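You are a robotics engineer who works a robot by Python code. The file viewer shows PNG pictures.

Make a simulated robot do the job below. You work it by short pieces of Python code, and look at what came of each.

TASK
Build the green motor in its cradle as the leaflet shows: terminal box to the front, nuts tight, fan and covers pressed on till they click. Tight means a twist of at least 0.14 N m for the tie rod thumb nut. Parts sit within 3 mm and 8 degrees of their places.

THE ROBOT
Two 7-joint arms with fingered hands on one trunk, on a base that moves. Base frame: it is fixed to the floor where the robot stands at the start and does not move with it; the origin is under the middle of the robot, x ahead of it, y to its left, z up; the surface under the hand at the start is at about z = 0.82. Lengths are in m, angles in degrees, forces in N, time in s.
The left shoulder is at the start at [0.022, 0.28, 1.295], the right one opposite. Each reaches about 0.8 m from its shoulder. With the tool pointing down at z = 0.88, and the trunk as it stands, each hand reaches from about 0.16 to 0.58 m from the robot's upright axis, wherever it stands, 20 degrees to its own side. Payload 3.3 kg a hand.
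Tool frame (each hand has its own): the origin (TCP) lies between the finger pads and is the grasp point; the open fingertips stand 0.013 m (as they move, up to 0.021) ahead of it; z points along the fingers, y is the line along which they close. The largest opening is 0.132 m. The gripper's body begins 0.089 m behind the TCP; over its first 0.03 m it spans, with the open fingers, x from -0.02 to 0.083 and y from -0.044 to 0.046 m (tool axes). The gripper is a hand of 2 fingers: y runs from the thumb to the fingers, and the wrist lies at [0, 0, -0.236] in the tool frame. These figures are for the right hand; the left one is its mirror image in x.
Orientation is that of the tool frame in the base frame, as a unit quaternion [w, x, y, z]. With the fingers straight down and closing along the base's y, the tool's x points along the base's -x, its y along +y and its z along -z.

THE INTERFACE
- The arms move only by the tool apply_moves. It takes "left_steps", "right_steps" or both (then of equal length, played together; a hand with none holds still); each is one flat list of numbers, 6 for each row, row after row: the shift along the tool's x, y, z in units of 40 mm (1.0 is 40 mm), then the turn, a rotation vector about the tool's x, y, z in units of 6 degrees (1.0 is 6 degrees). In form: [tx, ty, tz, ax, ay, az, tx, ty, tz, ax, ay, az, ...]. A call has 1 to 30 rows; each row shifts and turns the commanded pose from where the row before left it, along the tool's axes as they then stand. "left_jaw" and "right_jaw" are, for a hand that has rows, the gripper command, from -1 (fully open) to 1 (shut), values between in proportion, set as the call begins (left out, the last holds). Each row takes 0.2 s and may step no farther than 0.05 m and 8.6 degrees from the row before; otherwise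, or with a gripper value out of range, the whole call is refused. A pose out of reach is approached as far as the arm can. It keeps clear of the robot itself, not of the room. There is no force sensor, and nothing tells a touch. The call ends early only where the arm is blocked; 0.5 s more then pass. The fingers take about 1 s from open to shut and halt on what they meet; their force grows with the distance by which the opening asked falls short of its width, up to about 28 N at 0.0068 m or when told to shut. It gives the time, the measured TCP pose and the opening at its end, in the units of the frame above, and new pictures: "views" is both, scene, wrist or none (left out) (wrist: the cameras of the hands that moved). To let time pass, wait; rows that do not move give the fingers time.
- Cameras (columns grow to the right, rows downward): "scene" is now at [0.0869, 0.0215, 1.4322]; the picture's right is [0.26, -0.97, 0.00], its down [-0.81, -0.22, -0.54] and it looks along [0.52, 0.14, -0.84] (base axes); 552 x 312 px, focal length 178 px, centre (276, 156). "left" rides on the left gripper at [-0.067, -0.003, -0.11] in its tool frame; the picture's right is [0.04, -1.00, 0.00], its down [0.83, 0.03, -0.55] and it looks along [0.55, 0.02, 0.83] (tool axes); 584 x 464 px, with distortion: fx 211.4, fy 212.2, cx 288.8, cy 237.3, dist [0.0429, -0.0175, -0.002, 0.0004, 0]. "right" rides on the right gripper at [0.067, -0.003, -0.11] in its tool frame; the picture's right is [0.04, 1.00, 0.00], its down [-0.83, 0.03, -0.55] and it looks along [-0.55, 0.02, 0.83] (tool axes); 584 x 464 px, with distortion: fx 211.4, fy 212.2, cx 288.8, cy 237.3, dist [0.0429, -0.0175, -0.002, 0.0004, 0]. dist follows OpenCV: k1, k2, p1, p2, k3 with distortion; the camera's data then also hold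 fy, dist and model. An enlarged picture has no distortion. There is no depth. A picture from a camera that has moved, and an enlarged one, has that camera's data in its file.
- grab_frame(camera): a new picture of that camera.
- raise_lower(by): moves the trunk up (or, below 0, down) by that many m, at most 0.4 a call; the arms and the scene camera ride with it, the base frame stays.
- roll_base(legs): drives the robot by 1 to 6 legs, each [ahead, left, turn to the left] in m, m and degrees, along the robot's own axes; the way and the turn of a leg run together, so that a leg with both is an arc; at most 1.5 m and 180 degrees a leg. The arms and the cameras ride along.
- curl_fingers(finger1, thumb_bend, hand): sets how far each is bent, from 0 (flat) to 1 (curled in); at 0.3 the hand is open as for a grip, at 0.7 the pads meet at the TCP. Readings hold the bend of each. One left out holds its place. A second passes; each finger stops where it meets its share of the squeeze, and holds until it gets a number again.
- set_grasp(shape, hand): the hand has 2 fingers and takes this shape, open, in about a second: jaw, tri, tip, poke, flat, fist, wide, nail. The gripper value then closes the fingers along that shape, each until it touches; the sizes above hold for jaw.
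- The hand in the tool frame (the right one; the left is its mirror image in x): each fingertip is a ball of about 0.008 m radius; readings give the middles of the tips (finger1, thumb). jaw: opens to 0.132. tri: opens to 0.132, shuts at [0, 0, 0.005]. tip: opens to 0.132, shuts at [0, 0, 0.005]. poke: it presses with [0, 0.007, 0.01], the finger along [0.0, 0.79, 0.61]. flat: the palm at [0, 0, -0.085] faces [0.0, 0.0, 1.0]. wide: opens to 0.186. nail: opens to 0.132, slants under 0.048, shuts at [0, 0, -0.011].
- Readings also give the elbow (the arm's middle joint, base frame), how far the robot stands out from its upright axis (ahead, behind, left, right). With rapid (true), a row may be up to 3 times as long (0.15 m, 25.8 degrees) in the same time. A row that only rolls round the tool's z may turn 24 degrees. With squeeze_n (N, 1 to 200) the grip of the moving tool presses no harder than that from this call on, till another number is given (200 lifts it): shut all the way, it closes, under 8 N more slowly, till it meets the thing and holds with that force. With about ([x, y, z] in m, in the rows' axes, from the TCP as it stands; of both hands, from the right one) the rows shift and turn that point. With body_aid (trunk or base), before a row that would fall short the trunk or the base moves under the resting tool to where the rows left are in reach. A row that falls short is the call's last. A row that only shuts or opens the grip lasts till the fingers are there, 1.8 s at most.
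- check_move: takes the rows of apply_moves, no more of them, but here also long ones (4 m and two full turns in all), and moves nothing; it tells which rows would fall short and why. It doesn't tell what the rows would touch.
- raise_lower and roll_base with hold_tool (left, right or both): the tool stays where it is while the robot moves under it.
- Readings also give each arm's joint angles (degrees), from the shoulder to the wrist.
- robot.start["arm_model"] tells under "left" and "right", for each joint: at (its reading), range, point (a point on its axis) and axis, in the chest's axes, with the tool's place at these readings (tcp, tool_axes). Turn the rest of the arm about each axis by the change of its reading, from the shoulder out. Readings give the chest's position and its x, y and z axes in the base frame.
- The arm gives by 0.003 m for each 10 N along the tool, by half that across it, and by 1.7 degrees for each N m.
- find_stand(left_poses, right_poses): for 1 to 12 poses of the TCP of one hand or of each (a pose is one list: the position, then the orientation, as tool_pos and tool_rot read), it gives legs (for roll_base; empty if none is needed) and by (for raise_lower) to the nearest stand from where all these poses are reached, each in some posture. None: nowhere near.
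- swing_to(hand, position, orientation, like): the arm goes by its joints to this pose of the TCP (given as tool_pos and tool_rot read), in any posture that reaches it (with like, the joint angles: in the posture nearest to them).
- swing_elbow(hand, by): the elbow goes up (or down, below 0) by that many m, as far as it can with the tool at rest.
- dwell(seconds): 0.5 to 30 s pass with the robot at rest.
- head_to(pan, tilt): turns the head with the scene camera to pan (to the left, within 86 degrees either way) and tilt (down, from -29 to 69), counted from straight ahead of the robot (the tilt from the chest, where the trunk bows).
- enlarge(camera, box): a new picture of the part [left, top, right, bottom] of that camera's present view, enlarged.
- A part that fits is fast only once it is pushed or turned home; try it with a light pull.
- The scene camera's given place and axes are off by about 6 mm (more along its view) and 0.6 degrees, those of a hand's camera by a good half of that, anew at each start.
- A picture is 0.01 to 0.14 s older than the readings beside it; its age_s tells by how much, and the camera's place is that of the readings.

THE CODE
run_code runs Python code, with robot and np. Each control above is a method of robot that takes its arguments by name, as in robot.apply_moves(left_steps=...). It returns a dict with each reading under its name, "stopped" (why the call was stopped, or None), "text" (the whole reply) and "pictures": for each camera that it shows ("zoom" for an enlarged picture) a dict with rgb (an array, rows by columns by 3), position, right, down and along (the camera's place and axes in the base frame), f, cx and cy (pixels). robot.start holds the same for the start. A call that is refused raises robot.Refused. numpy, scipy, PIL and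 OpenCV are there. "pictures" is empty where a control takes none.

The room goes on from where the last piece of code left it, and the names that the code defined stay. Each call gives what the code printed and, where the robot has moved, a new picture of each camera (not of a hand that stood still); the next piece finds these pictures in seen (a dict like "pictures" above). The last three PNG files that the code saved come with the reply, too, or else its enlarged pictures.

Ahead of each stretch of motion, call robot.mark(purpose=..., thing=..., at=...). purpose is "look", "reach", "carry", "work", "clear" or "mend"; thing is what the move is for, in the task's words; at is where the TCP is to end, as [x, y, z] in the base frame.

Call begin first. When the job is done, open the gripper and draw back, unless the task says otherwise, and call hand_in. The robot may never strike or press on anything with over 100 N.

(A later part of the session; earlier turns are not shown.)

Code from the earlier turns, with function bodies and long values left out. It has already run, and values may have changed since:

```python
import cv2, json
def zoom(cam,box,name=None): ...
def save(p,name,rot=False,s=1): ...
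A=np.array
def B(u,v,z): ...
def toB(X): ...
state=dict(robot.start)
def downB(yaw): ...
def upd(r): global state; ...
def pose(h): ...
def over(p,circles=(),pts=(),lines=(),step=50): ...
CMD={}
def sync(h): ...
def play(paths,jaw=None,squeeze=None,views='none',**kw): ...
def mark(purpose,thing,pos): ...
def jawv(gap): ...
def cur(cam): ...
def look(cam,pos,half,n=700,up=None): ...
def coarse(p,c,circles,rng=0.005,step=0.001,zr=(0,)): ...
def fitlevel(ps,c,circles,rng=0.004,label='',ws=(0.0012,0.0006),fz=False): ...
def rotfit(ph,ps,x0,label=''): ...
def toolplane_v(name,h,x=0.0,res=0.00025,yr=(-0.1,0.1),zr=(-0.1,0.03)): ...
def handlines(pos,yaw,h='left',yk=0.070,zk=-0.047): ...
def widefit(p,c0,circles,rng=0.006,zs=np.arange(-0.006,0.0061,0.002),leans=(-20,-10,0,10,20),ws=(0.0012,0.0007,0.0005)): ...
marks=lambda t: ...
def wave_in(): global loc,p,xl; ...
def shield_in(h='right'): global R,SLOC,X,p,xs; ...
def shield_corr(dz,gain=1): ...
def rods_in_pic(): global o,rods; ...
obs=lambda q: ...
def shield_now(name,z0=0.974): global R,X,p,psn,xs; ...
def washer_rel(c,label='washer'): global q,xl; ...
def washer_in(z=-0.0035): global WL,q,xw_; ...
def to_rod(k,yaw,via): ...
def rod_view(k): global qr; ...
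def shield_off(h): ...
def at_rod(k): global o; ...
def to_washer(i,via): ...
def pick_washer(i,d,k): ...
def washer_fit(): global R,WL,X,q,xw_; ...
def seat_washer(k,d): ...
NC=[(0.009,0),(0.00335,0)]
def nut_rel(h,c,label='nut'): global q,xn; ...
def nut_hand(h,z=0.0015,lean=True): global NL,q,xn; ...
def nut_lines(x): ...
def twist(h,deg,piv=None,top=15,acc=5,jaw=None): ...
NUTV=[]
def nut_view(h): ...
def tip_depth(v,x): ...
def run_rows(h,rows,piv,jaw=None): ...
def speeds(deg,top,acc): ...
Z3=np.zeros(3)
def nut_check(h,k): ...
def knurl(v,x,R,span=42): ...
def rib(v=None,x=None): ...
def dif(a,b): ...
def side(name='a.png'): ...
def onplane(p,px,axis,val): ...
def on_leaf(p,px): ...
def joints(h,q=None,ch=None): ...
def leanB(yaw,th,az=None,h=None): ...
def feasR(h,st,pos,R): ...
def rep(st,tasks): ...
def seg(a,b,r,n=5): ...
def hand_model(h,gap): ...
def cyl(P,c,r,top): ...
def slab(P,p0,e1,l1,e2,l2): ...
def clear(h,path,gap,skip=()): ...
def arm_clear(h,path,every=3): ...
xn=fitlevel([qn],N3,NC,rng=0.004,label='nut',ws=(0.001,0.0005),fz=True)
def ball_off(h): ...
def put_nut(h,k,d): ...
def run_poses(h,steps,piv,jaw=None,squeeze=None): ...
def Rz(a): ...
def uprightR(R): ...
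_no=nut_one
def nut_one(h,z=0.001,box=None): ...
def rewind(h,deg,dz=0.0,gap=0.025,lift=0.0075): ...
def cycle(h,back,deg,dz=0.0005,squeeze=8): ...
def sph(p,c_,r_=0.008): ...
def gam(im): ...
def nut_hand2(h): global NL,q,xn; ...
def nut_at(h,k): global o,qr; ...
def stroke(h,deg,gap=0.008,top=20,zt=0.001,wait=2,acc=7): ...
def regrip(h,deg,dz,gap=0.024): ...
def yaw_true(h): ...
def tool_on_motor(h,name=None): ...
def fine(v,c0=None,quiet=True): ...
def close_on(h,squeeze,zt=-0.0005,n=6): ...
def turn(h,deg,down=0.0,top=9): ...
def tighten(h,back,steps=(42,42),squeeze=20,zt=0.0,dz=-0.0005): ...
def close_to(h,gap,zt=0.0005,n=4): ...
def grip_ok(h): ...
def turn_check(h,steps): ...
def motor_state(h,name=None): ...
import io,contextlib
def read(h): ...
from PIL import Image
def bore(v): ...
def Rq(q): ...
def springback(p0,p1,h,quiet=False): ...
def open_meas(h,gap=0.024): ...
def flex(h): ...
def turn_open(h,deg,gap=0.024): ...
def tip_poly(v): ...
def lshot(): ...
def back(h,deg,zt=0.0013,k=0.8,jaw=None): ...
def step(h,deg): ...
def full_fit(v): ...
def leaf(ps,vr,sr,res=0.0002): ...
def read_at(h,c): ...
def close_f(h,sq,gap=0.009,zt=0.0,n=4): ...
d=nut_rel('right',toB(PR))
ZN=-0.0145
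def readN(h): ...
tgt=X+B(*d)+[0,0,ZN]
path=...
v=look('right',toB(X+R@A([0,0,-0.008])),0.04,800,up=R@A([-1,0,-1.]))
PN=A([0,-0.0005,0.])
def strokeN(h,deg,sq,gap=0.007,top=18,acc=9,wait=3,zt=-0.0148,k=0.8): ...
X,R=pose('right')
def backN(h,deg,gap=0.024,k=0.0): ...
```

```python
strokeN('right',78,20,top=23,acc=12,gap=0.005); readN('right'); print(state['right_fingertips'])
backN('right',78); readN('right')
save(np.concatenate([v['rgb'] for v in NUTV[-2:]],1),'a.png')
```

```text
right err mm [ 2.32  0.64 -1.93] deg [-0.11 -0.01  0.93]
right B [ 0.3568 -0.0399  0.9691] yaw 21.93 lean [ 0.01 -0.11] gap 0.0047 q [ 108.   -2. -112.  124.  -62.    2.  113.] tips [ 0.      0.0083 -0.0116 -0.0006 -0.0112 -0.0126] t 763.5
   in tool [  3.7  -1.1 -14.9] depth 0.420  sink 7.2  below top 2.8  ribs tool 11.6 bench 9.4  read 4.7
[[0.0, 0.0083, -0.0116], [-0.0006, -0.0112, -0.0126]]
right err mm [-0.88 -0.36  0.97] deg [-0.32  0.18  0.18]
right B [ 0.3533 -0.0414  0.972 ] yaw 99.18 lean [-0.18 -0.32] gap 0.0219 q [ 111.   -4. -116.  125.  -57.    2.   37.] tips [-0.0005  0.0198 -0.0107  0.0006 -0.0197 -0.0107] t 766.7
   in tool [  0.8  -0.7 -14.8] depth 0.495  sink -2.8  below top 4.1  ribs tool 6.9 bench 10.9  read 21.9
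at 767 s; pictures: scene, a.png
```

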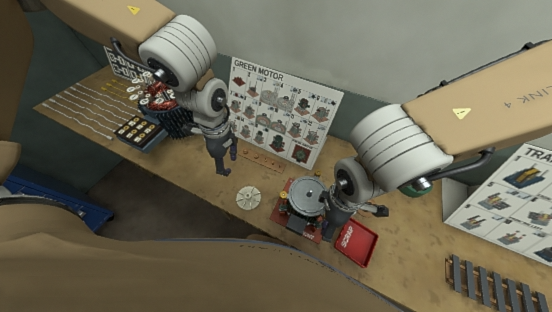

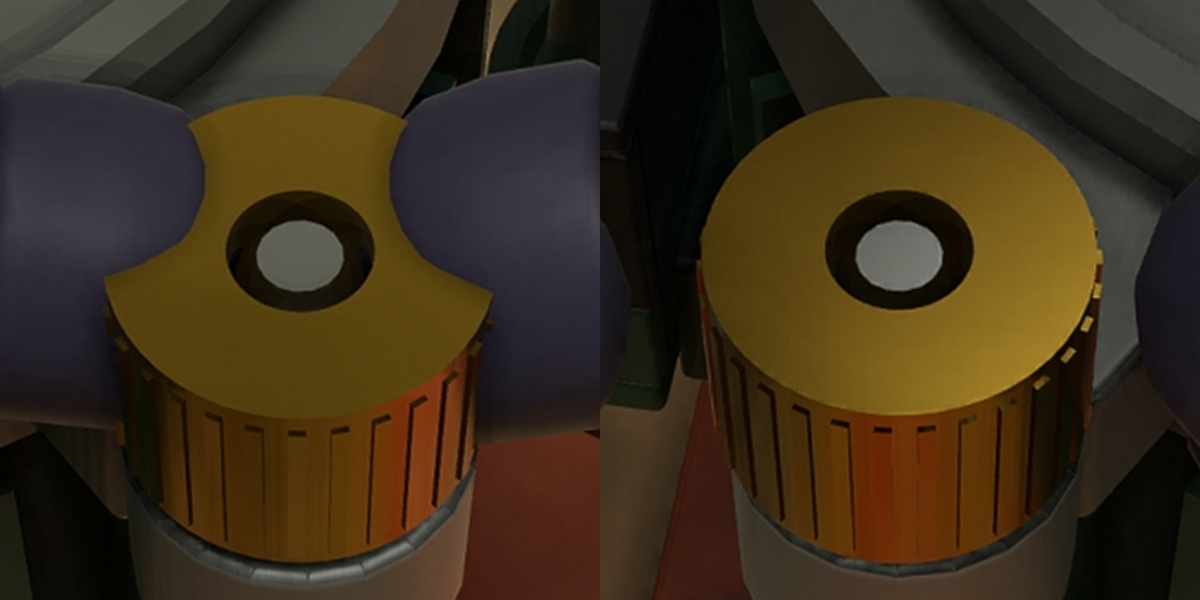

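```python
def tighten(h,deg=76,sq=20,gap=0.005,top=23,acc=12,x0=0.0,rew=True):
    global NL
    NL=NL-A([x0,0,0])
    strokeN(h,deg,sq,top=top,acc=acc,gap=gap); pa=cur(h); t=A(state[h+'_fingertips']); print('   sink %.1f'%(17-(t[0,1]-t[1,1])*500))
    with contextlib.redirect_stdout(io.StringIO()): run_rows(h,[(Z3,0)],PN,jaw=jawv(0.024))
    pb=cur(h); springback(pa,pb,h); readN(h)
    if rew:
        run_rows(h,[(Z3,-a_) for a_ in speeds(deg,22,11)],PN); readN(h)
    return pa,pb
pa,pb=tighten('right',x0=-0.0005)
save(np.concatenate([v['rgb'] for v in NUTV[-2:]],1),'a.png'); save(np.concatenate([pa['rgb'],pb['rgb']],1),'b.png')
```

```text
right err mm [-5.11 -6.86  0.58] deg [0.34 0.02 0.02]
right B [ 0.3497 -0.0484  0.9716] yaw 23.02 lean [-0.02  0.34] gap 0.0024 q [ 108.   -1. -112.  126.  -62.    1.  113.] tips [ 0.0003  0.0045 -0.0138  0.     -0.0089 -0.0132] t 768.9
   sink 10.3
spring-back: shift mm [ 5.41  5.58 -1.31] turn deg [-0.234 -0.073 -0.08 ] n 165 res 0.16 -> twist 0.047 N m
   in tool [ -1.8  -0.  -15.2] depth 0.476  sink -3.2  below top 4.5  ribs tool 5.3 bench 5.3  read 24.5
right err mm [ 0.65  0.19 -0.12] deg [-0.01 -0.16  0.18]
right B [ 0.3552 -0.0419  0.9709] yaw 99.18 lean [ 0.16 -0.01] gap 0.0246 q [ 112.   -4. -116.  126.  -56.    3.   37.] tips [ 0.0001  0.0203 -0.0109 -0.0003 -0.02   -0.0105] t 771.6
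   in tool [ -0.1  -1.6 -14.6] depth 0.456  sink -3.2  below top 3.9  ribs tool 2.6 bench 5.5  read 24.6
at 772 s; pictures: scene, a.png, b.png
```

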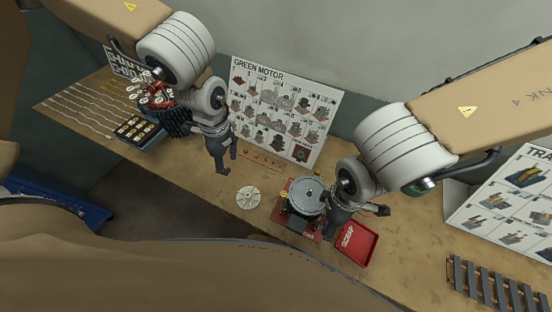

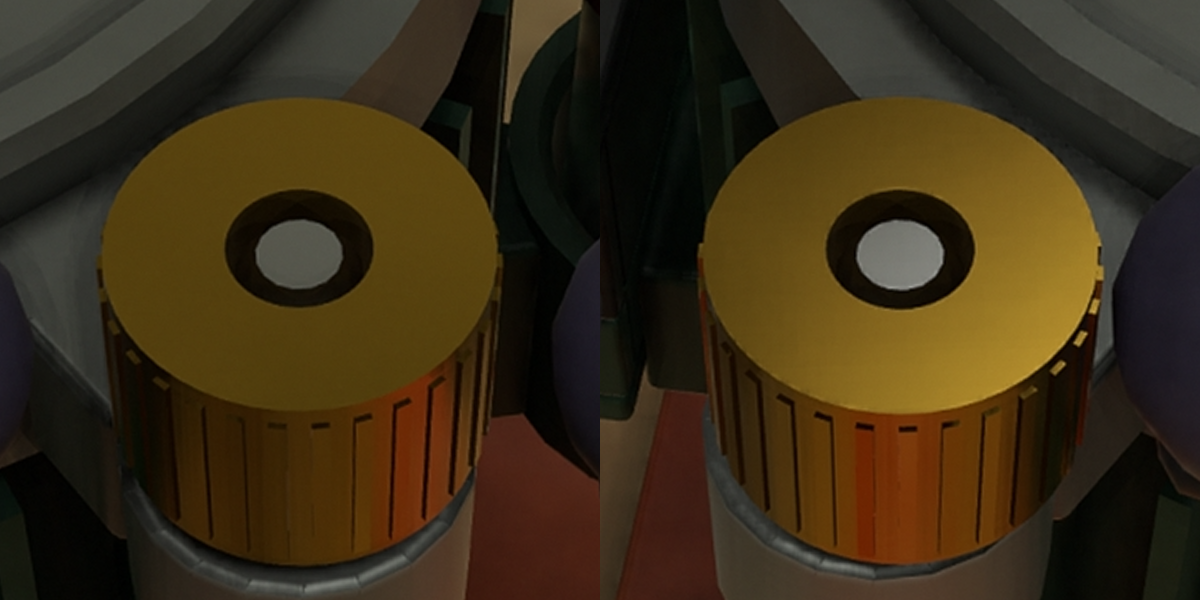

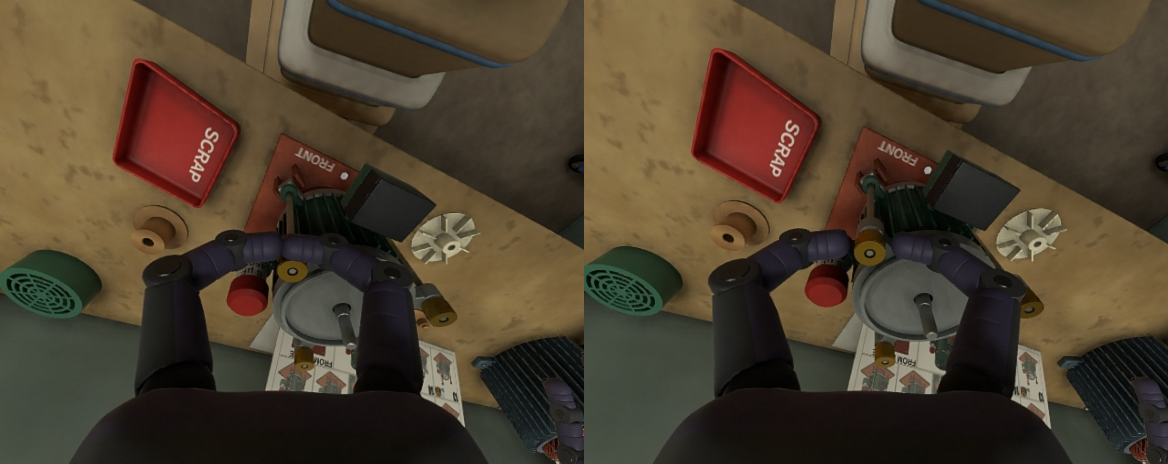

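```python
h='right'
s=(NL-PN)*[0.9,0.9,0]+[0,0,(NL[2]+0.0152)]
X,R=CMD[h]; P=X+R@(PN+s)
run_poses(h,[(P,R)]*4,PN,jaw=jawv(0.007),squeeze=12); pics=[(state['t'],cur(h))]; print(state['right_fingertips'])
r=upd(robot.apply_moves(right_steps=[0,0,-0.0035/0.04,0,0,0],views='wrist')); CMD[h]=(CMD[h][0]+A([0,0,0.0035]),CMD[h][1]); pics.append((r['t'],r['pictures']['right'])); print(state['right_fingertips'])
for i in range(2):
    r=upd(robot.dwell(seconds=0.5)); pics.append((r['t'],cur(h))); print(state['right_fingertips'])
run_rows(h,[(Z3,0)],PN,jaw=jawv(0.024)); pics.append((state['t'],cur(h)))
for t_,p_ in pics[:-1]: print(t_,end=' '); springback(p_,pics[-1][1],h)
readN(h)
save(np.concatenate([np.array(Image.fromarray(p_['rgb'][205:295,225:350]).resize((500,360),Image.BICUBIC)) for t_,p_ in pics[:4]],1),'a.png')
```

```text
right err mm [-1.07 -0.44  0.05] deg [-0.09 -0.08  0.18]
right B [ 0.3544 -0.0424  0.9705] yaw 99.18 lean [ 0.08 -0.08] gap 0.0145 q [ 112.   -4. -116.  125.  -56.    3.   37.] tips [ 0.      0.013  -0.012  -0.0002 -0.0159 -0.0117] t 772.5
[[0.0, 0.013, -0.012], [-0.0002, -0.0159, -0.0117]]
[[0.0001, 0.0134, -0.0112], [0.0007, -0.0149, -0.011]]
[[0.0001, 0.0134, -0.0112], [0.0007, -0.0149, -0.011]]
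[[0.0001, 0.0134, -0.0112], [0.0007, -0.0149, -0.011]]
right err mm [-0.2  -0.67  0.25] deg [-0.01 -0.16  0.02]
right B [ 0.3553 -0.0426  0.9742] yaw 99.02 lean [ 0.16 -0.01] gap 0.0244 q [ 112.   -3. -116.  126.  -56.    3.   37.] tips [-0.0006  0.0199 -0.0108  0.0006 -0.0209 -0.0126] t 775.2
772.5 spring-back: shift mm [ 1.12 -0.25  3.47] turn deg [ 0.007 -0.022 -0.024] n 267 res 0.05 -> twist 0.014 N m
773.1 spring-back: shift mm [ 0.53 -0.31  1.74] turn deg [ 0.015 -0.1   -0.077] n 279 res 0.04 -> twist 0.046 N m
773.6 spring-back: shift mm [ 0.33 -0.31  1.51] turn deg [ 0.026 -0.116 -0.067] n 300 res 0.05 -> twist 0.039 N m
774.1 spring-back: shift mm [ 0.33 -0.3   1.51] turn deg [ 0.029 -0.112 -0.067] n 301 res 0.04 -> twist 0.039 N m
   in tool [ -0.6  -0.2 -11.9] depth 0.467  sink -3.4  below top 0.2  ribs tool 1.6 bench 5.3  read 24.4
at 775 s; pictures: scene, a.png
```

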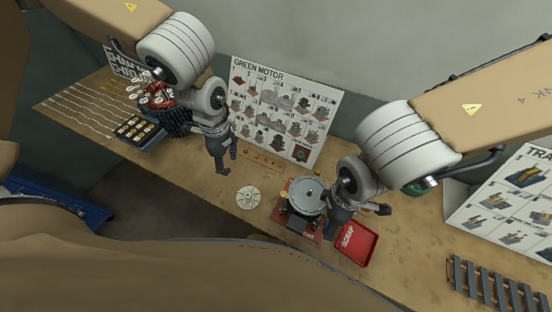

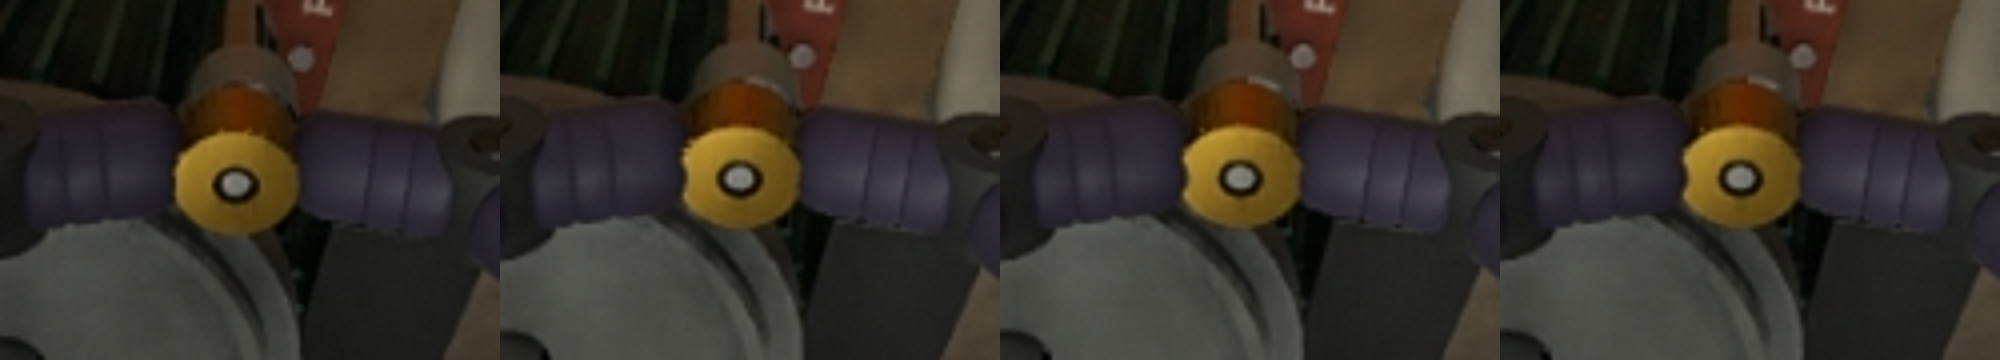

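```python
def up4(p): return np.array(Image.fromarray(p['rgb'][205:295,205:370]).resize((165*8,90*8),Image.BICUBIC))
U=[up4(p_) for t_,p_ in pics]
def reg(a,b,box):
    l,t,r,b_=box; ga=cv2.cvtColor(a,cv2.COLOR_RGB2GRAY).astype(np.float32); gb=cv2.cvtColor(b,cv2.COLOR_RGB2GRAY).astype(np.float32)
    m=cv2.matchTemplate(gb[t-40:b_+40,l-40:r+40],ga[t:b_,l:r],cv2.TM_CCOEFF_NORMED); y,x=np.unravel_index(m.argmax(),m.shape); return x-40,y-40,round(float(m.max()),3)
for nm,box in [('nut',(570,310,690,420)),('Ltip',(330,230,480,400)),('Lmid',(200,240,360,430)),('Lknuckle',(60,170,210,330)),('Rtip',(790,250,930,420)),('Rmid',(900,260,1060,440)),('Rknuckle',(1070,190,1230,340))]:
    print(nm,[reg(U[0],U[i],box) for i in (1,2,3)])
Image.fromarray(np.concatenate([U[0],U[3]],0)).save('a.png')
```

```text
nut [(np.int64(8), np.int64(-12), 0.976), (np.int64(9), np.int64(-13), 0.977), (np.int64(9), np.int64(-13), 0.977)]
Ltip [(np.int64(16), np.int64(-6), 0.968), (np.int64(17), np.int64(-4), 0.972), (np.int64(17), np.int64(-5), 0.972)]
Lmid [(np.int64(15), np.int64(-3), 0.974), (np.int64(17), np.int64(-2), 0.97), (np.int64(17), np.int64(-3), 0.967)]
Lknuckle [(np.int64(15), np.int64(0), 0.879), (np.int64(15), np.int64(1), 0.869), (np.int64(16), np.int64(0), 0.871)]
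Rtip [(np.int64(-1), np.int64(-11), 0.983), (np.int64(0), np.int64(-11), 0.981), (np.int64(0), np.int64(-11), 0.981)]
Rmid [(np.int64(-3), np.int64(-6), 0.984), (np.int64(-2), np.int64(-7), 0.984), (np.int64(-2), np.int64(-8), 0.984)]
Rknuckle [(np.int64(-2), np.int64(-3), 0.992), (np.int64(-1), np.int64(-4), 0.993), (np.int64(-2), np.int64(-4), 0.993)]
at 775 s; pictures: a.png
```

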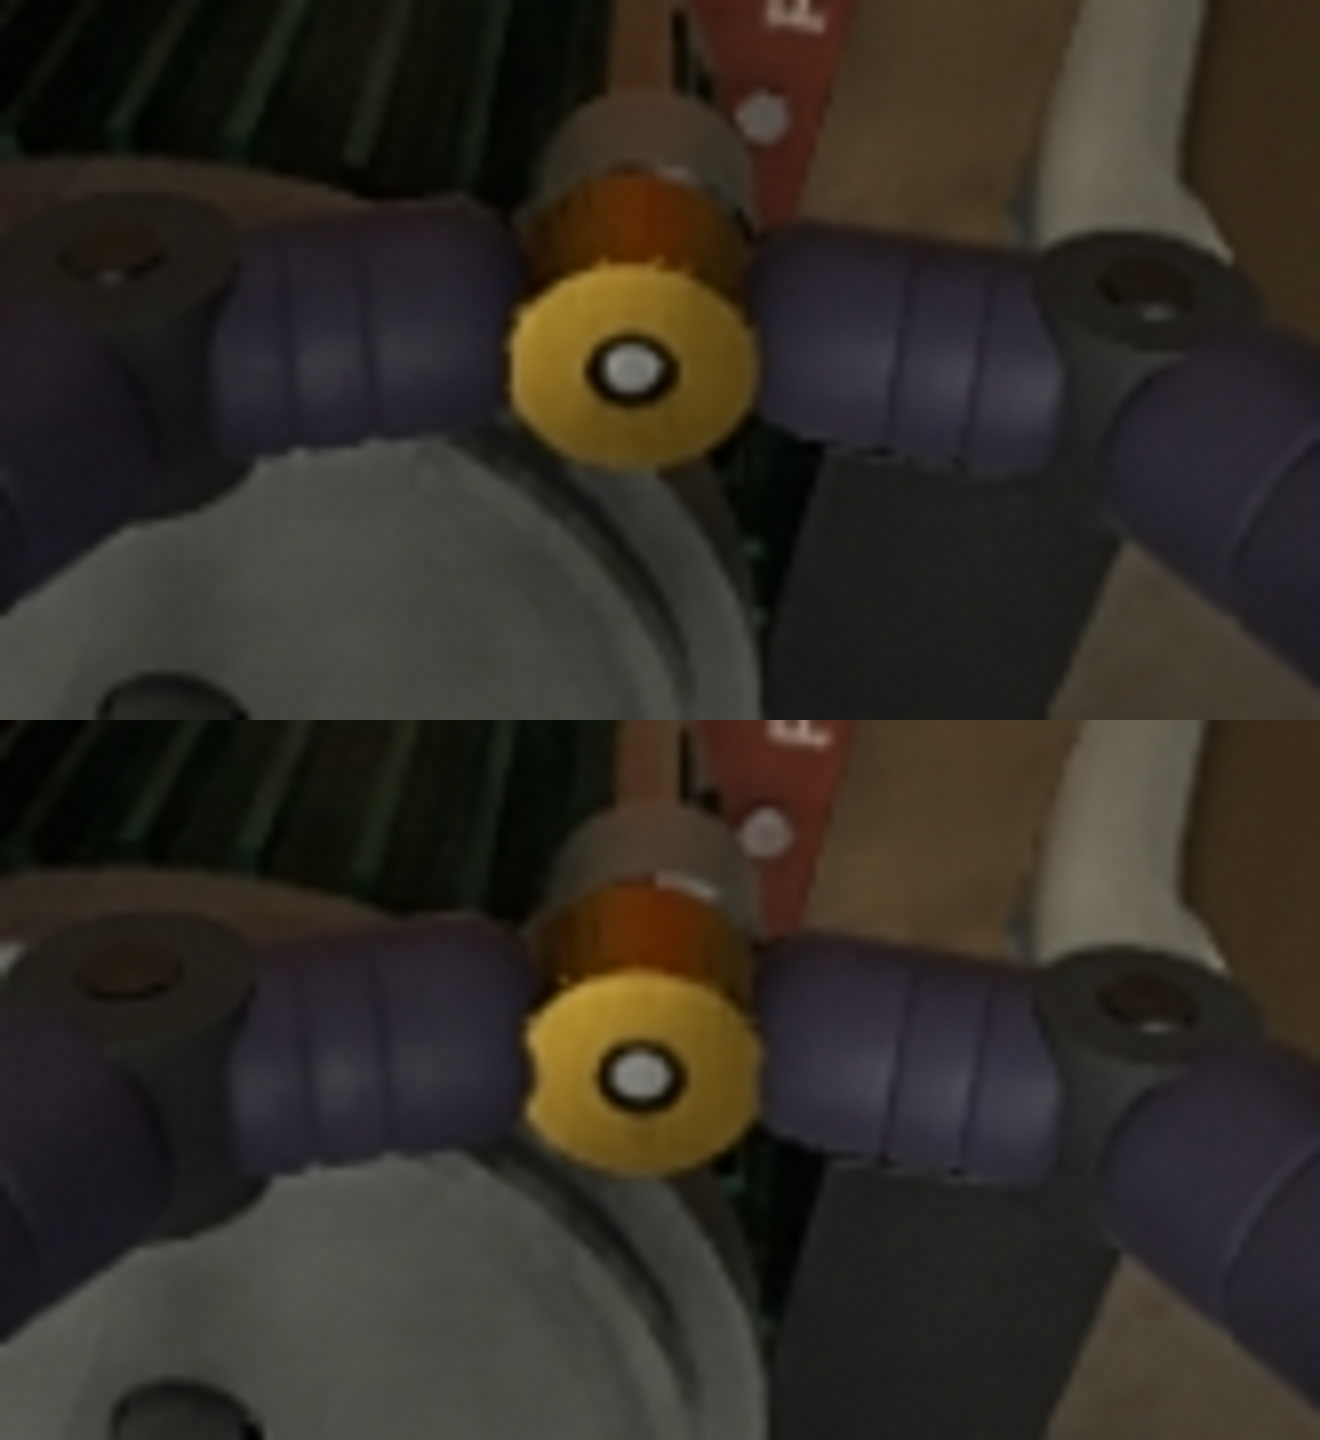

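```python
def twist(h,sq,prof,gap=0.006,wait=5,zt=-0.0150,k=0.9):
    s=(NL-PN)*[k,k,0]+[0,0,np.clip(NL[2]-zt,-0.002,0.004)]
    X,R=CMD[h]; P=X+R@(PN+s); steps=[(P,R)]*wait
    for a_ in prof: steps.append((P,steps[-1][1]@Rz(a_)))
    run_poses(h,steps,PN,jaw=jawv(gap),squeeze=sq); pa=cur(h); readN(h)
    with contextlib.redirect_stdout(io.StringIO()): run_rows(h,[(Z3,0)],PN,jaw=jawv(0.024))
    pb=cur(h); springback(pa,pb,h); readN(h); return pa,pb
pa,pb=twist('right',16,(6,9,9,8,5,2.7,1.3,0.7,0.3))
save(np.concatenate([v['rgb'] for v in NUTV[-2:]],1),'a.png')
```

```text
right err mm [ 0.81 -0.37  0.01] deg [-0.02  0.36  0.28]
right B [ 0.356  -0.0414  0.9709] yaw 57.28 lean [-0.36 -0.02] gap 0.0074 q [ 110.   -2. -114.  125.  -59.    2.   78.] tips [-0.0005  0.0109 -0.0111 -0.0004 -0.0126 -0.0121] t 778.5
   in tool [  0.    0.1 -14.7] depth 0.357  sink 5.2  below top 3.1  ribs tool 6.7 bench 5.4  read 7.4
spring-back: shift mm [ 0.37 -0.27  0.69] turn deg [-0.006 -0.103 -0.037] n 90 res 0.06 -> twist 0.022 N m
   in tool [  0.7  -0.1 -14.1] depth 0.457  sink -3.4  below top 3.0  ribs tool 6.3 bench 4.6  read 22.9
at 780 s; pictures: scene, right, a.png
```

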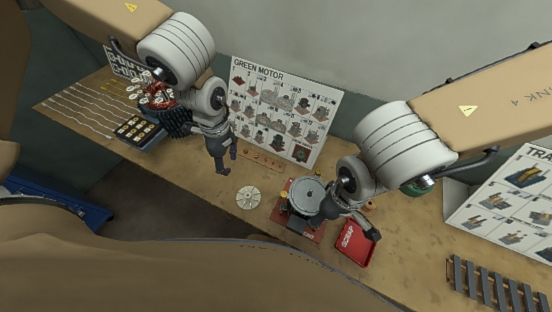

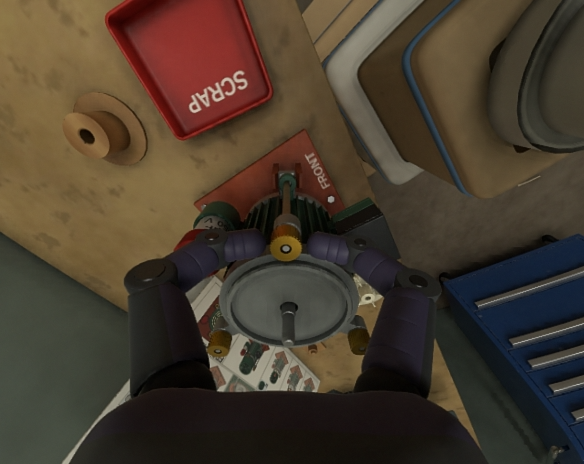

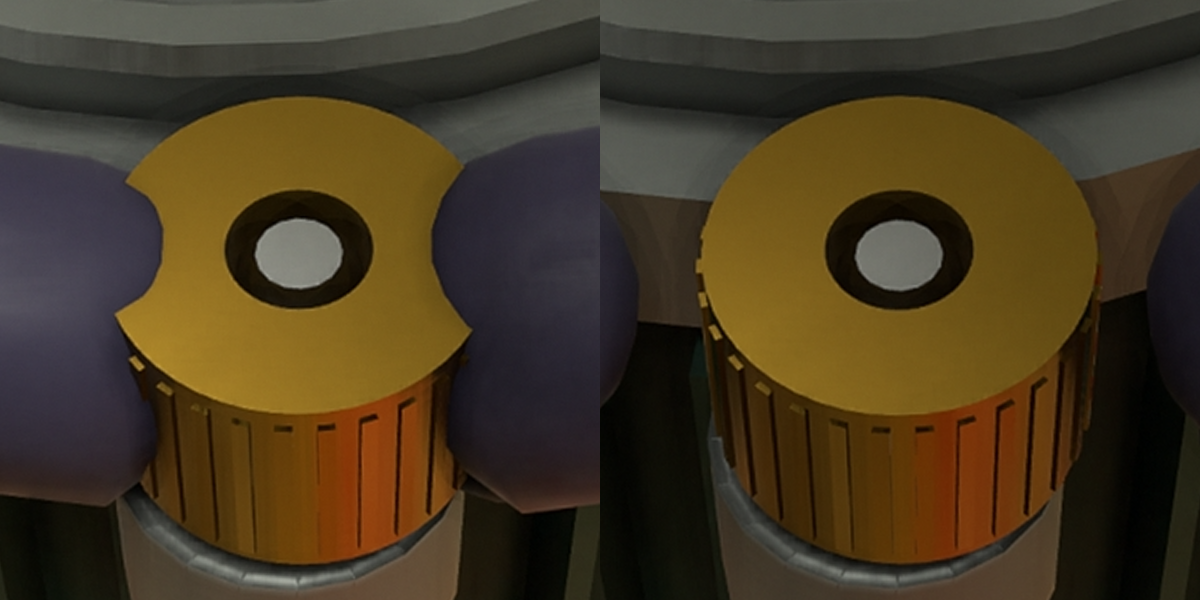

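```python
mark('look','thumb nut',toB(CMD['right'][0]))
p0_=cur('right'); run_rows('right',[(Z3,a_) for a_ in (1.0,0.7,0.3)],PN); p1_=cur('right'); springback(p0_,p1_,'right')
```

```text
right err mm [ 0.16 -1.24  0.41] deg [-0.23  0.28  0.31]
right B [ 0.3554 -0.0423  0.9713] yaw 55.31 lean [-0.28 -0.23] gap 0.023 q [ 110.   -2. -114.  125.  -59.    3.   80.] tips [-0.0004  0.0212 -0.0114 -0.0004 -0.0197 -0.0108] t 781.2
spring-back: shift mm [ 0.09  0.34 -0.94] turn deg [-0.149  0.029 -1.827] n 108 res 0.19 -> twist 1.074 N m
at 781 s; pictures: scene
```

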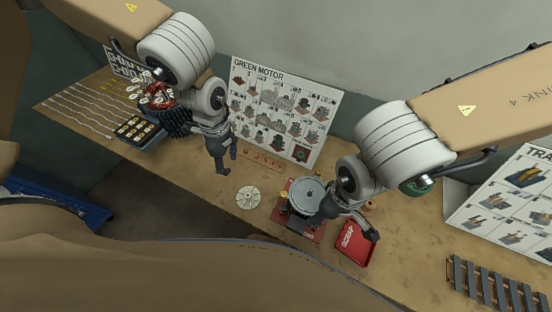

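```python
h='right'; mark('work','thumb nut',toB(CMD[h][0]))
readN(h)
s=(NL-PN)*[0.9,0.9,0]+[0,0,(NL[2]+0.0148)]
X,R=CMD[h]; P=X+R@(PN+s)
def zz(): return zoom(h,[215,205,365,290])
run_poses(h,[(P,R)]*8,PN,jaw=jawv(0.008),squeeze=5); Z=[zz()]; pics=[cur(h)]; print(state['right_fingertips'])
for dz_ in (0.0035,0.003):
    upd(robot.apply_moves(right_steps=[0,0,-dz_/0.08,0,0,0]*2+[0]*6,views='none')); CMD[h]=(CMD[h][0]+A([0,0,dz_]),CMD[h][1]); Z.append(zz()); pics.append(cur(h)); print(state['t'],state['right_fingertips'],toB(state['right_tool_pos']))
    if state['right_finger_gap']<0.010: break
run_rows(h,[(Z3,0)],PN,jaw=jawv(0.024)); Z.append(zz()); pics.append(cur(h))
for p_ in pics[:-1]: springback(p_,pics[-1],h)
save(np.concatenate([np.concatenate([z_['rgb'] for z_ in Z[:2]],1),np.concatenate([z_['rgb'] for z_ in Z[-2:]],1)],0),'a.png')
```

```text
in tool [  1.1  -0.2 -14.5] depth 0.463  sink -3.4  below top 3.4  ribs tool 8.2 bench 4.5  read 23.0
right err mm [-0.58 -1.34  1.23] deg [-0.12  0.32  0.47]
right B [ 0.3538 -0.043   0.9718] yaw 55.47 lean [-0.32 -0.12] gap 0.0132 q [ 110.   -2. -114.  125.  -59.    3.   80.] tips [-0.0004  0.0128 -0.0112  0.0001 -0.0149 -0.012 ] t 783.7
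[[-0.0004, 0.0128, -0.0112], [0.0001, -0.0149, -0.012]]
785.0 [[0.0001, 0.0113, -0.011], [-0.0003, -0.0143, -0.0122]] [ 0.3546 -0.0427  0.9717]
right err mm [-0.39 -0.25  0.23] deg [-0.04  0.11  0.15]
right B [ 0.354  -0.0419  0.9743] yaw 55.15 lean [-0.11 -0.04] gap 0.0218 q [ 110.   -2. -113.  126.  -59.    3.   81.] tips [-0.0001  0.0201 -0.011   0.0001 -0.0206 -0.0108] t 786.6
spring-back: shift mm [-0.13 -0.28  2.98] turn deg [ 0.144 -0.254 -0.334] n 142 res 0.11 -> twist 0.196 N m
spring-back: shift mm [ 0.05 -0.12  2.06] turn deg [ 0.285  0.221 -0.067] n 134 res 0.12 -> twist 0.039 N m
at 787 s; pictures: scene, a.png
```

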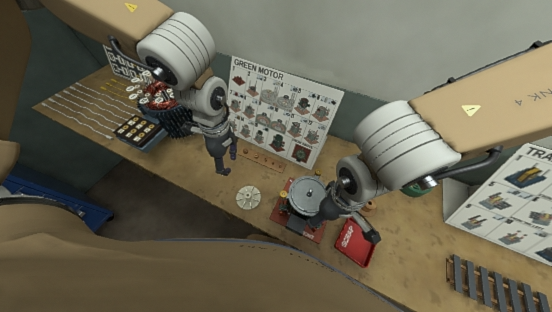

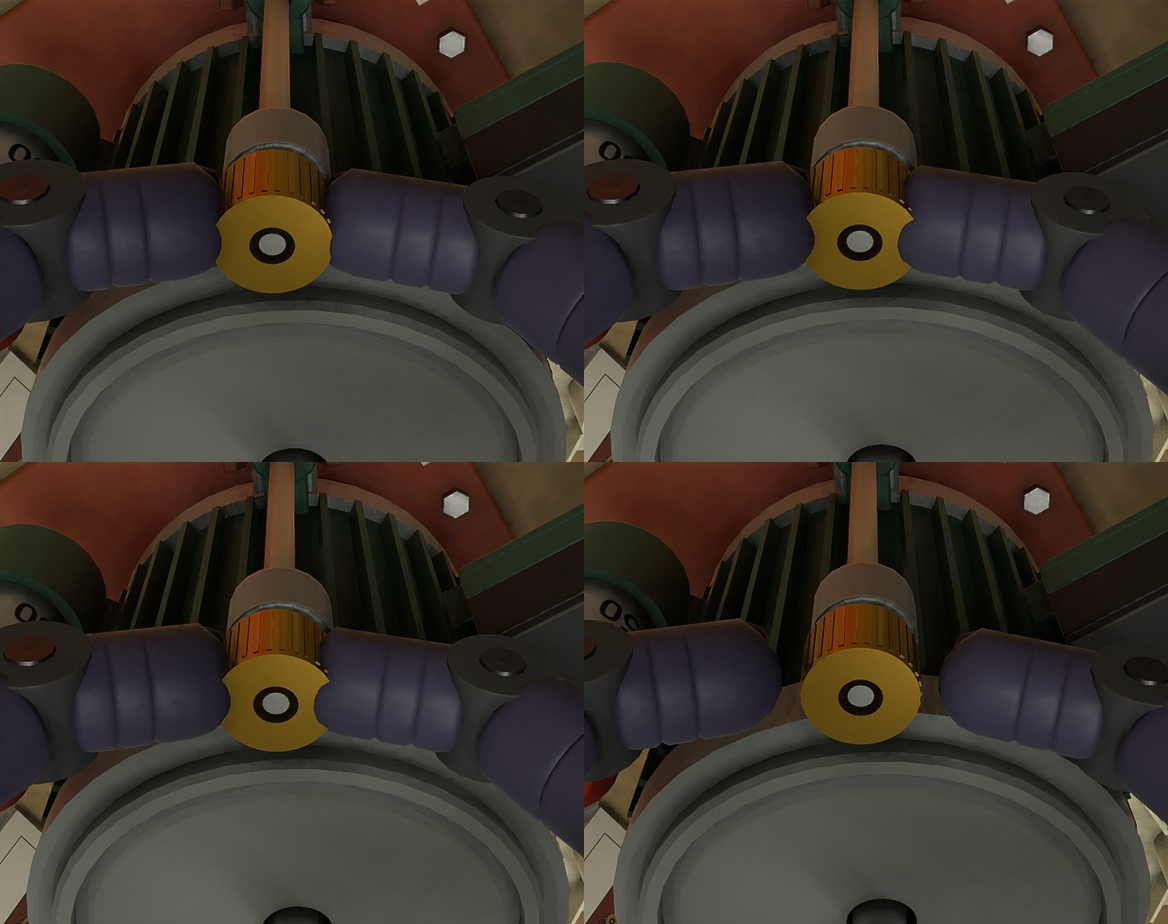

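```python
readN(h)
s=(NL-PN)*[0.9,0.9,0]+[0,0,(NL[2]+0.0128)]
X,R=CMD[h]; P=X+R@(PN+s)
run_poses(h,[(P,R)]*5,PN,jaw=jawv(0.005),squeeze=200); Z=[zz()]; pics=[cur(h)]; print(state['right_fingertips'],state['right_finger_gap']); readN(h)
def push(dz_):
    upd(robot.apply_moves(right_steps=[0,0,dz_/0.08,0,0,0]*2,views='none')); CMD[h]=(CMD[h][0]-A([0,0,dz_]),CMD[h][1]); Z.append(zz()); pics.append(cur(h)); print(state['t'],state['right_fingertips'],state['right_finger_gap'],toB(state['right_tool_pos']-CMD[h][0]))
    springback(pics[0],pics[-1],h); readN(h)
if abs(NL[0])<0.002 and NL[2]<-0.011: push(0.004)
save(np.concatenate([z_['rgb'] for z_ in Z[:2]],1),'a.png')
```

```text
in tool [ -0.6   0.  -11.9] depth 0.454  sink -3.4  below top 1.0  ribs tool 6.8 bench 2.9  read 21.8
right err mm [ 0.06 -0.27  3.93] deg [0.   0.   0.15]
right B [ 0.3544 -0.0412  0.9771] yaw 55.15 lean [0. 0.] gap 0.0063 q [ 110.   -2. -113.  125.  -60.    3.   81.] tips [-0.0001  0.001  -0.0191 -0.0008 -0.0069 -0.0191] t 788.1
[[-0.0001, 0.001, -0.0191], [-0.0008, -0.0069, -0.0191]] 0.0063
   in tool [  5.7  -0.7 -16.6] depth 0.108  sink 13.1  below top -2.5  ribs tool 6.8 bench 2.5  read 6.3
at 788 s; pictures: scene, right, a.png
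```

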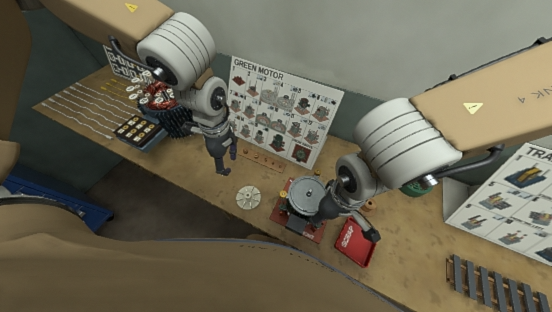

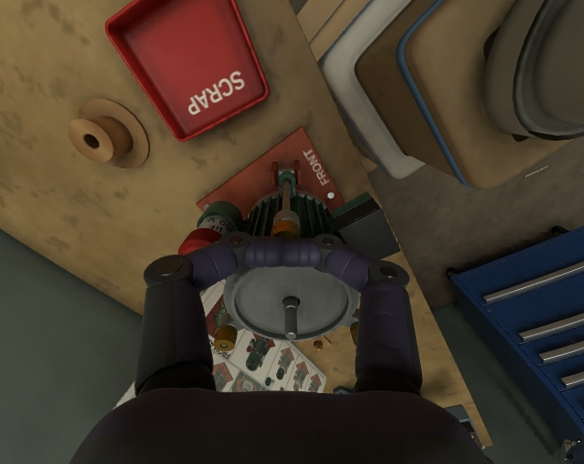

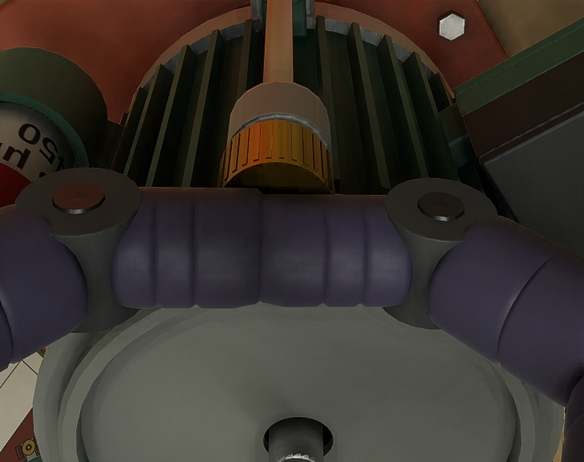

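```python
mark('mend','thumb nut',toB(CMD[h][0]))
run_rows(h,[(Z3,0)],PN,jaw=jawv(0.024)); readN(h)
X,R=pose(h)
if np.linalg.norm(X-CMD[h][0])>0.0025: sync(h); print('synced')
save(NUTV[-1],'a.png')
```

```text
right err mm [-0.65 -0.6   0.13] deg [-0.04  0.11  0.15]
right B [ 0.3537 -0.0415  0.9733] yaw 55.15 lean [-0.11 -0.04] gap 0.0244 q [ 110.   -3. -113.  125.  -59.    3.   81.] tips [ 0.      0.0198 -0.0109  0.     -0.0204 -0.012 ] t 789.3
   in tool [ -0.6  -1.2 -12.7] depth 0.457  sink -3.1  below top 1.3  ribs tool 8.2 bench 3.5  read 24.4
at 789 s; pictures: scene, right, a.png
```

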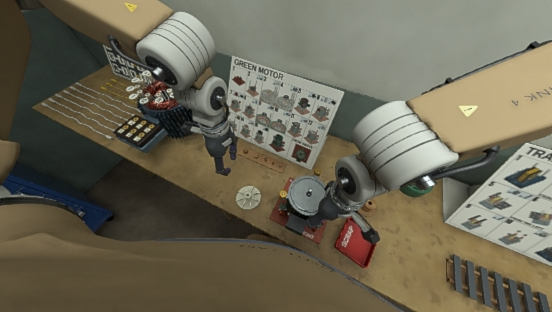

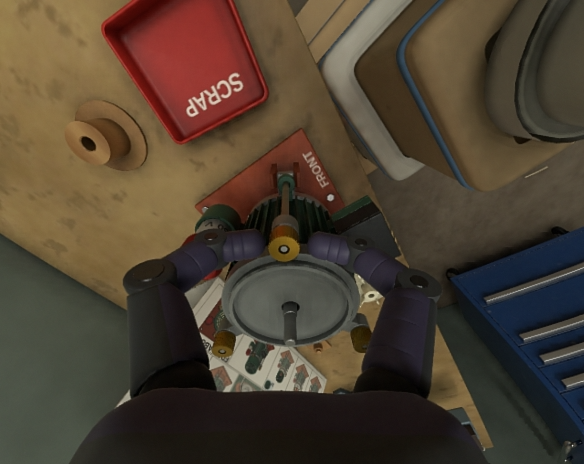

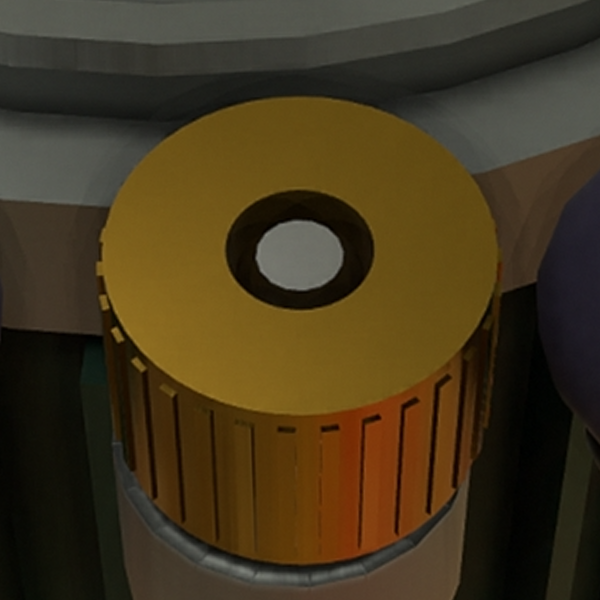

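```python
ims=[]
for i in range(0,35):
    v=NUTV[i]
    try:
        d_,lat,xb=full_fit(v); e=toB(v['position'])-xb[:3]; print(i,'depth %.2f lat %.2f az %.0f'%(d_,lat,np.degrees(np.arctan2(e[1],e[0]))),np.round(xb[:3],4))
    except Exception as ex: print(i,ex)
    im=np.array(Image.fromarray(v['rgb']).resize((250,250),Image.LANCZOS)); cv2.putText(im,str(i),(5,20),0,0.7,(255,255,0),2); ims.append(im)
save(np.concatenate([np.concatenate(ims[7*k:7*k+7],1) for k in range(5)],0),'a.png')
```

```text
0 depth 4.42 lat 0.01 az 84 [ 0.355  -0.0416  0.9897]
1 depth 3.98 lat -0.00 az -66 [ 0.3551 -0.0438  0.9901]
2 depth 3.53 lat 0.01 az 122 [ 0.3553 -0.0429  0.9884]
3 depth 3.54 lat -0.00 az 90 [ 0.356 -0.042  0.989]
4 depth 2.65 lat -0.00 az 125 [ 0.3562 -0.0425  0.9882]
5 depth 2.66 lat 0.00 az 89 [ 0.3555 -0.0428  0.9867]
6 depth 1.85 lat -0.00 az 124 [ 0.3554 -0.042   0.987 ]
7 depth 1.84 lat -0.00 az 92 [ 0.3561 -0.0426  0.9879]
8 depth 0.97 lat -0.00 az 125 [ 0.3561 -0.0435  0.9869]
9 depth 0.97 lat -0.00 az 64 [ 0.3555 -0.043   0.9881]
10 depth 0.54 lat -0.00 az -74 [ 0.3551 -0.0418  0.9852]
11 depth 0.43 lat -0.00 az -115 [ 0.3548 -0.0425  0.9861]
12 depth 0.42 lat 0.00 az -115 [ 0.3546 -0.0429  0.9867]
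13 depth 0.43 lat -0.00 az -78 [ 0.3544 -0.0416  0.9868]
14 depth 0.43 lat -0.01 az -78 [ 0.3543 -0.0415  0.9867]
15 depth 0.43 lat -0.00 az -78 [ 0.3543 -0.0415  0.9867]
16 depth 0.43 lat -0.00 az -78 [ 0.3543 -0.0415  0.9867]
17 depth 0.40 lat -0.01 az -79 [ 0.3528 -0.0426  0.9859]
18 depth 0.32 lat -0.00 az -109 [ 0.3553 -0.042   0.9864]
19 depth 0.20 lat 0.00 az -151 [ 0.3548 -0.0403  0.9865]
20 depth 0.20 lat -0.00 az -79 [ 0.3543 -0.0408  0.9862]
21 depth -0.03 lat 0.01 az -145 [ 0.3543 -0.0407  0.9856]
22 depth -0.06 lat -0.02 az -91 [ 0.3455 -0.0406  1.0035]
23 depth 0.09 lat 0.00 az -98 [ 0.3556 -0.0422  0.9863]
24 depth 0.09 lat -0.00 az -98 [ 0.3561 -0.0428  0.9854]
25 depth 5.99 lat 0.06 az 78 [ 0.3556 -0.034   0.9966]
26 depth 3.53 lat -0.01 az -103 [0.3538 0.0788 0.9884]
27 depth 3.55 lat 0.00 az 169 [0.3547 0.0787 0.9906]
28 depth 2.78 lat 0.00 az -103 [0.353  0.0785 0.9883]
29 depth 2.79 lat 0.00 az 170 [0.3546 0.0786 0.9885]
30 depth 2.10 lat 0.00 az -103 [0.3546 0.0788 0.9878]
31 depth 2.08 lat -0.00 az 170 [0.3532 0.0791 0.9884]
32 depth 1.36 lat -0.00 az -103 [0.3538 0.078  0.9868]
33 depth 1.36 lat -0.00 az 168 [0.3538 0.0788 0.9872]
34 depth 0.66 lat -0.00 az -88 [0.3543 0.0781 0.9862]
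at 789 s; pictures: a.png
```

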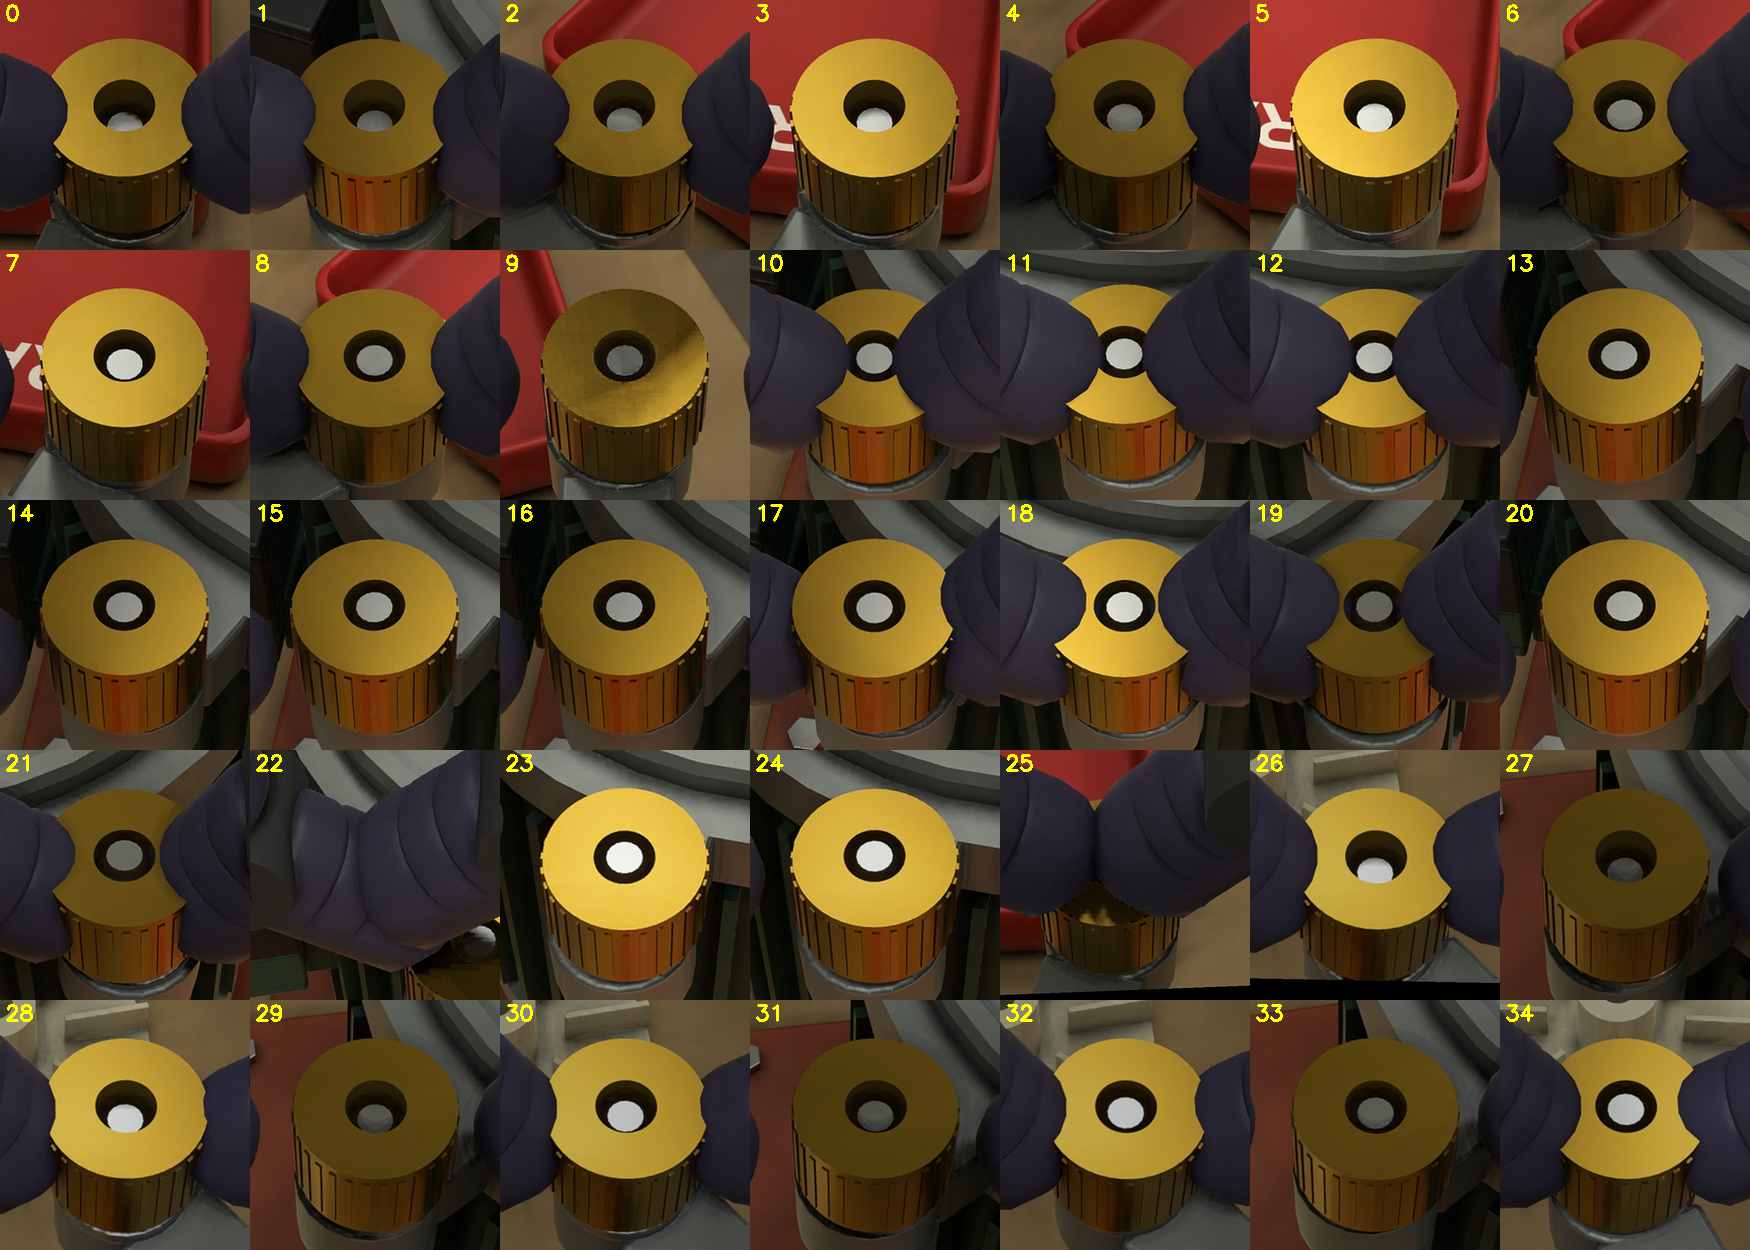

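```python
def depth_far(cam,c,n=2):
    out=[]
    for i in range(n):
        v=look(cam,c,0.012,600)
        with contextlib.redirect_stdout(io.StringIO()):
            c1=coarse(v,A(c),NC,rng=0.003,step=0.0005); x=fitlevel([v],c1,NC,rng=0.002,label='n',ws=(0.0006,0.0003)); dep_,lat,xb=fine(v,x[:3])
        e=toB(v['position'])-xb[:3]; out.append(round(dep_,2))
    print(cam,np.round(xb[:3],4),'depth',out,'elev %.0f'%np.degrees(np.arctan2(e[2],np.hypot(*e[:2])))); return v
NB=A([0.4592,0.0198,0.9856]); NLf=A([0.353,0.0788,0.986])
vs=[depth_far('right',NB),depth_far('right',NLf),depth_far('left',NB),depth_far('left',NLf)]
save(np.concatenate([np.concatenate([v['rgb'] for v in vs[:2]],1),np.concatenate([v['rgb'] for v in vs[2:]],1)],0),'a.png')
```

```text
right [0.4598 0.0212 0.9849] depth [np.float64(0.37), np.float64(0.37)] elev 28
right [0.3541 0.0813 0.9847] depth [np.float64(0.59), np.float64(0.61)] elev 28
left [0.4596 0.0193 0.9859] depth [np.float64(0.35), np.float64(0.35)] elev 21
left [0.3536 0.0783 0.986 ] depth [np.float64(0.7), np.float64(0.69)] elev 27
at 789 s; pictures: a.png
```

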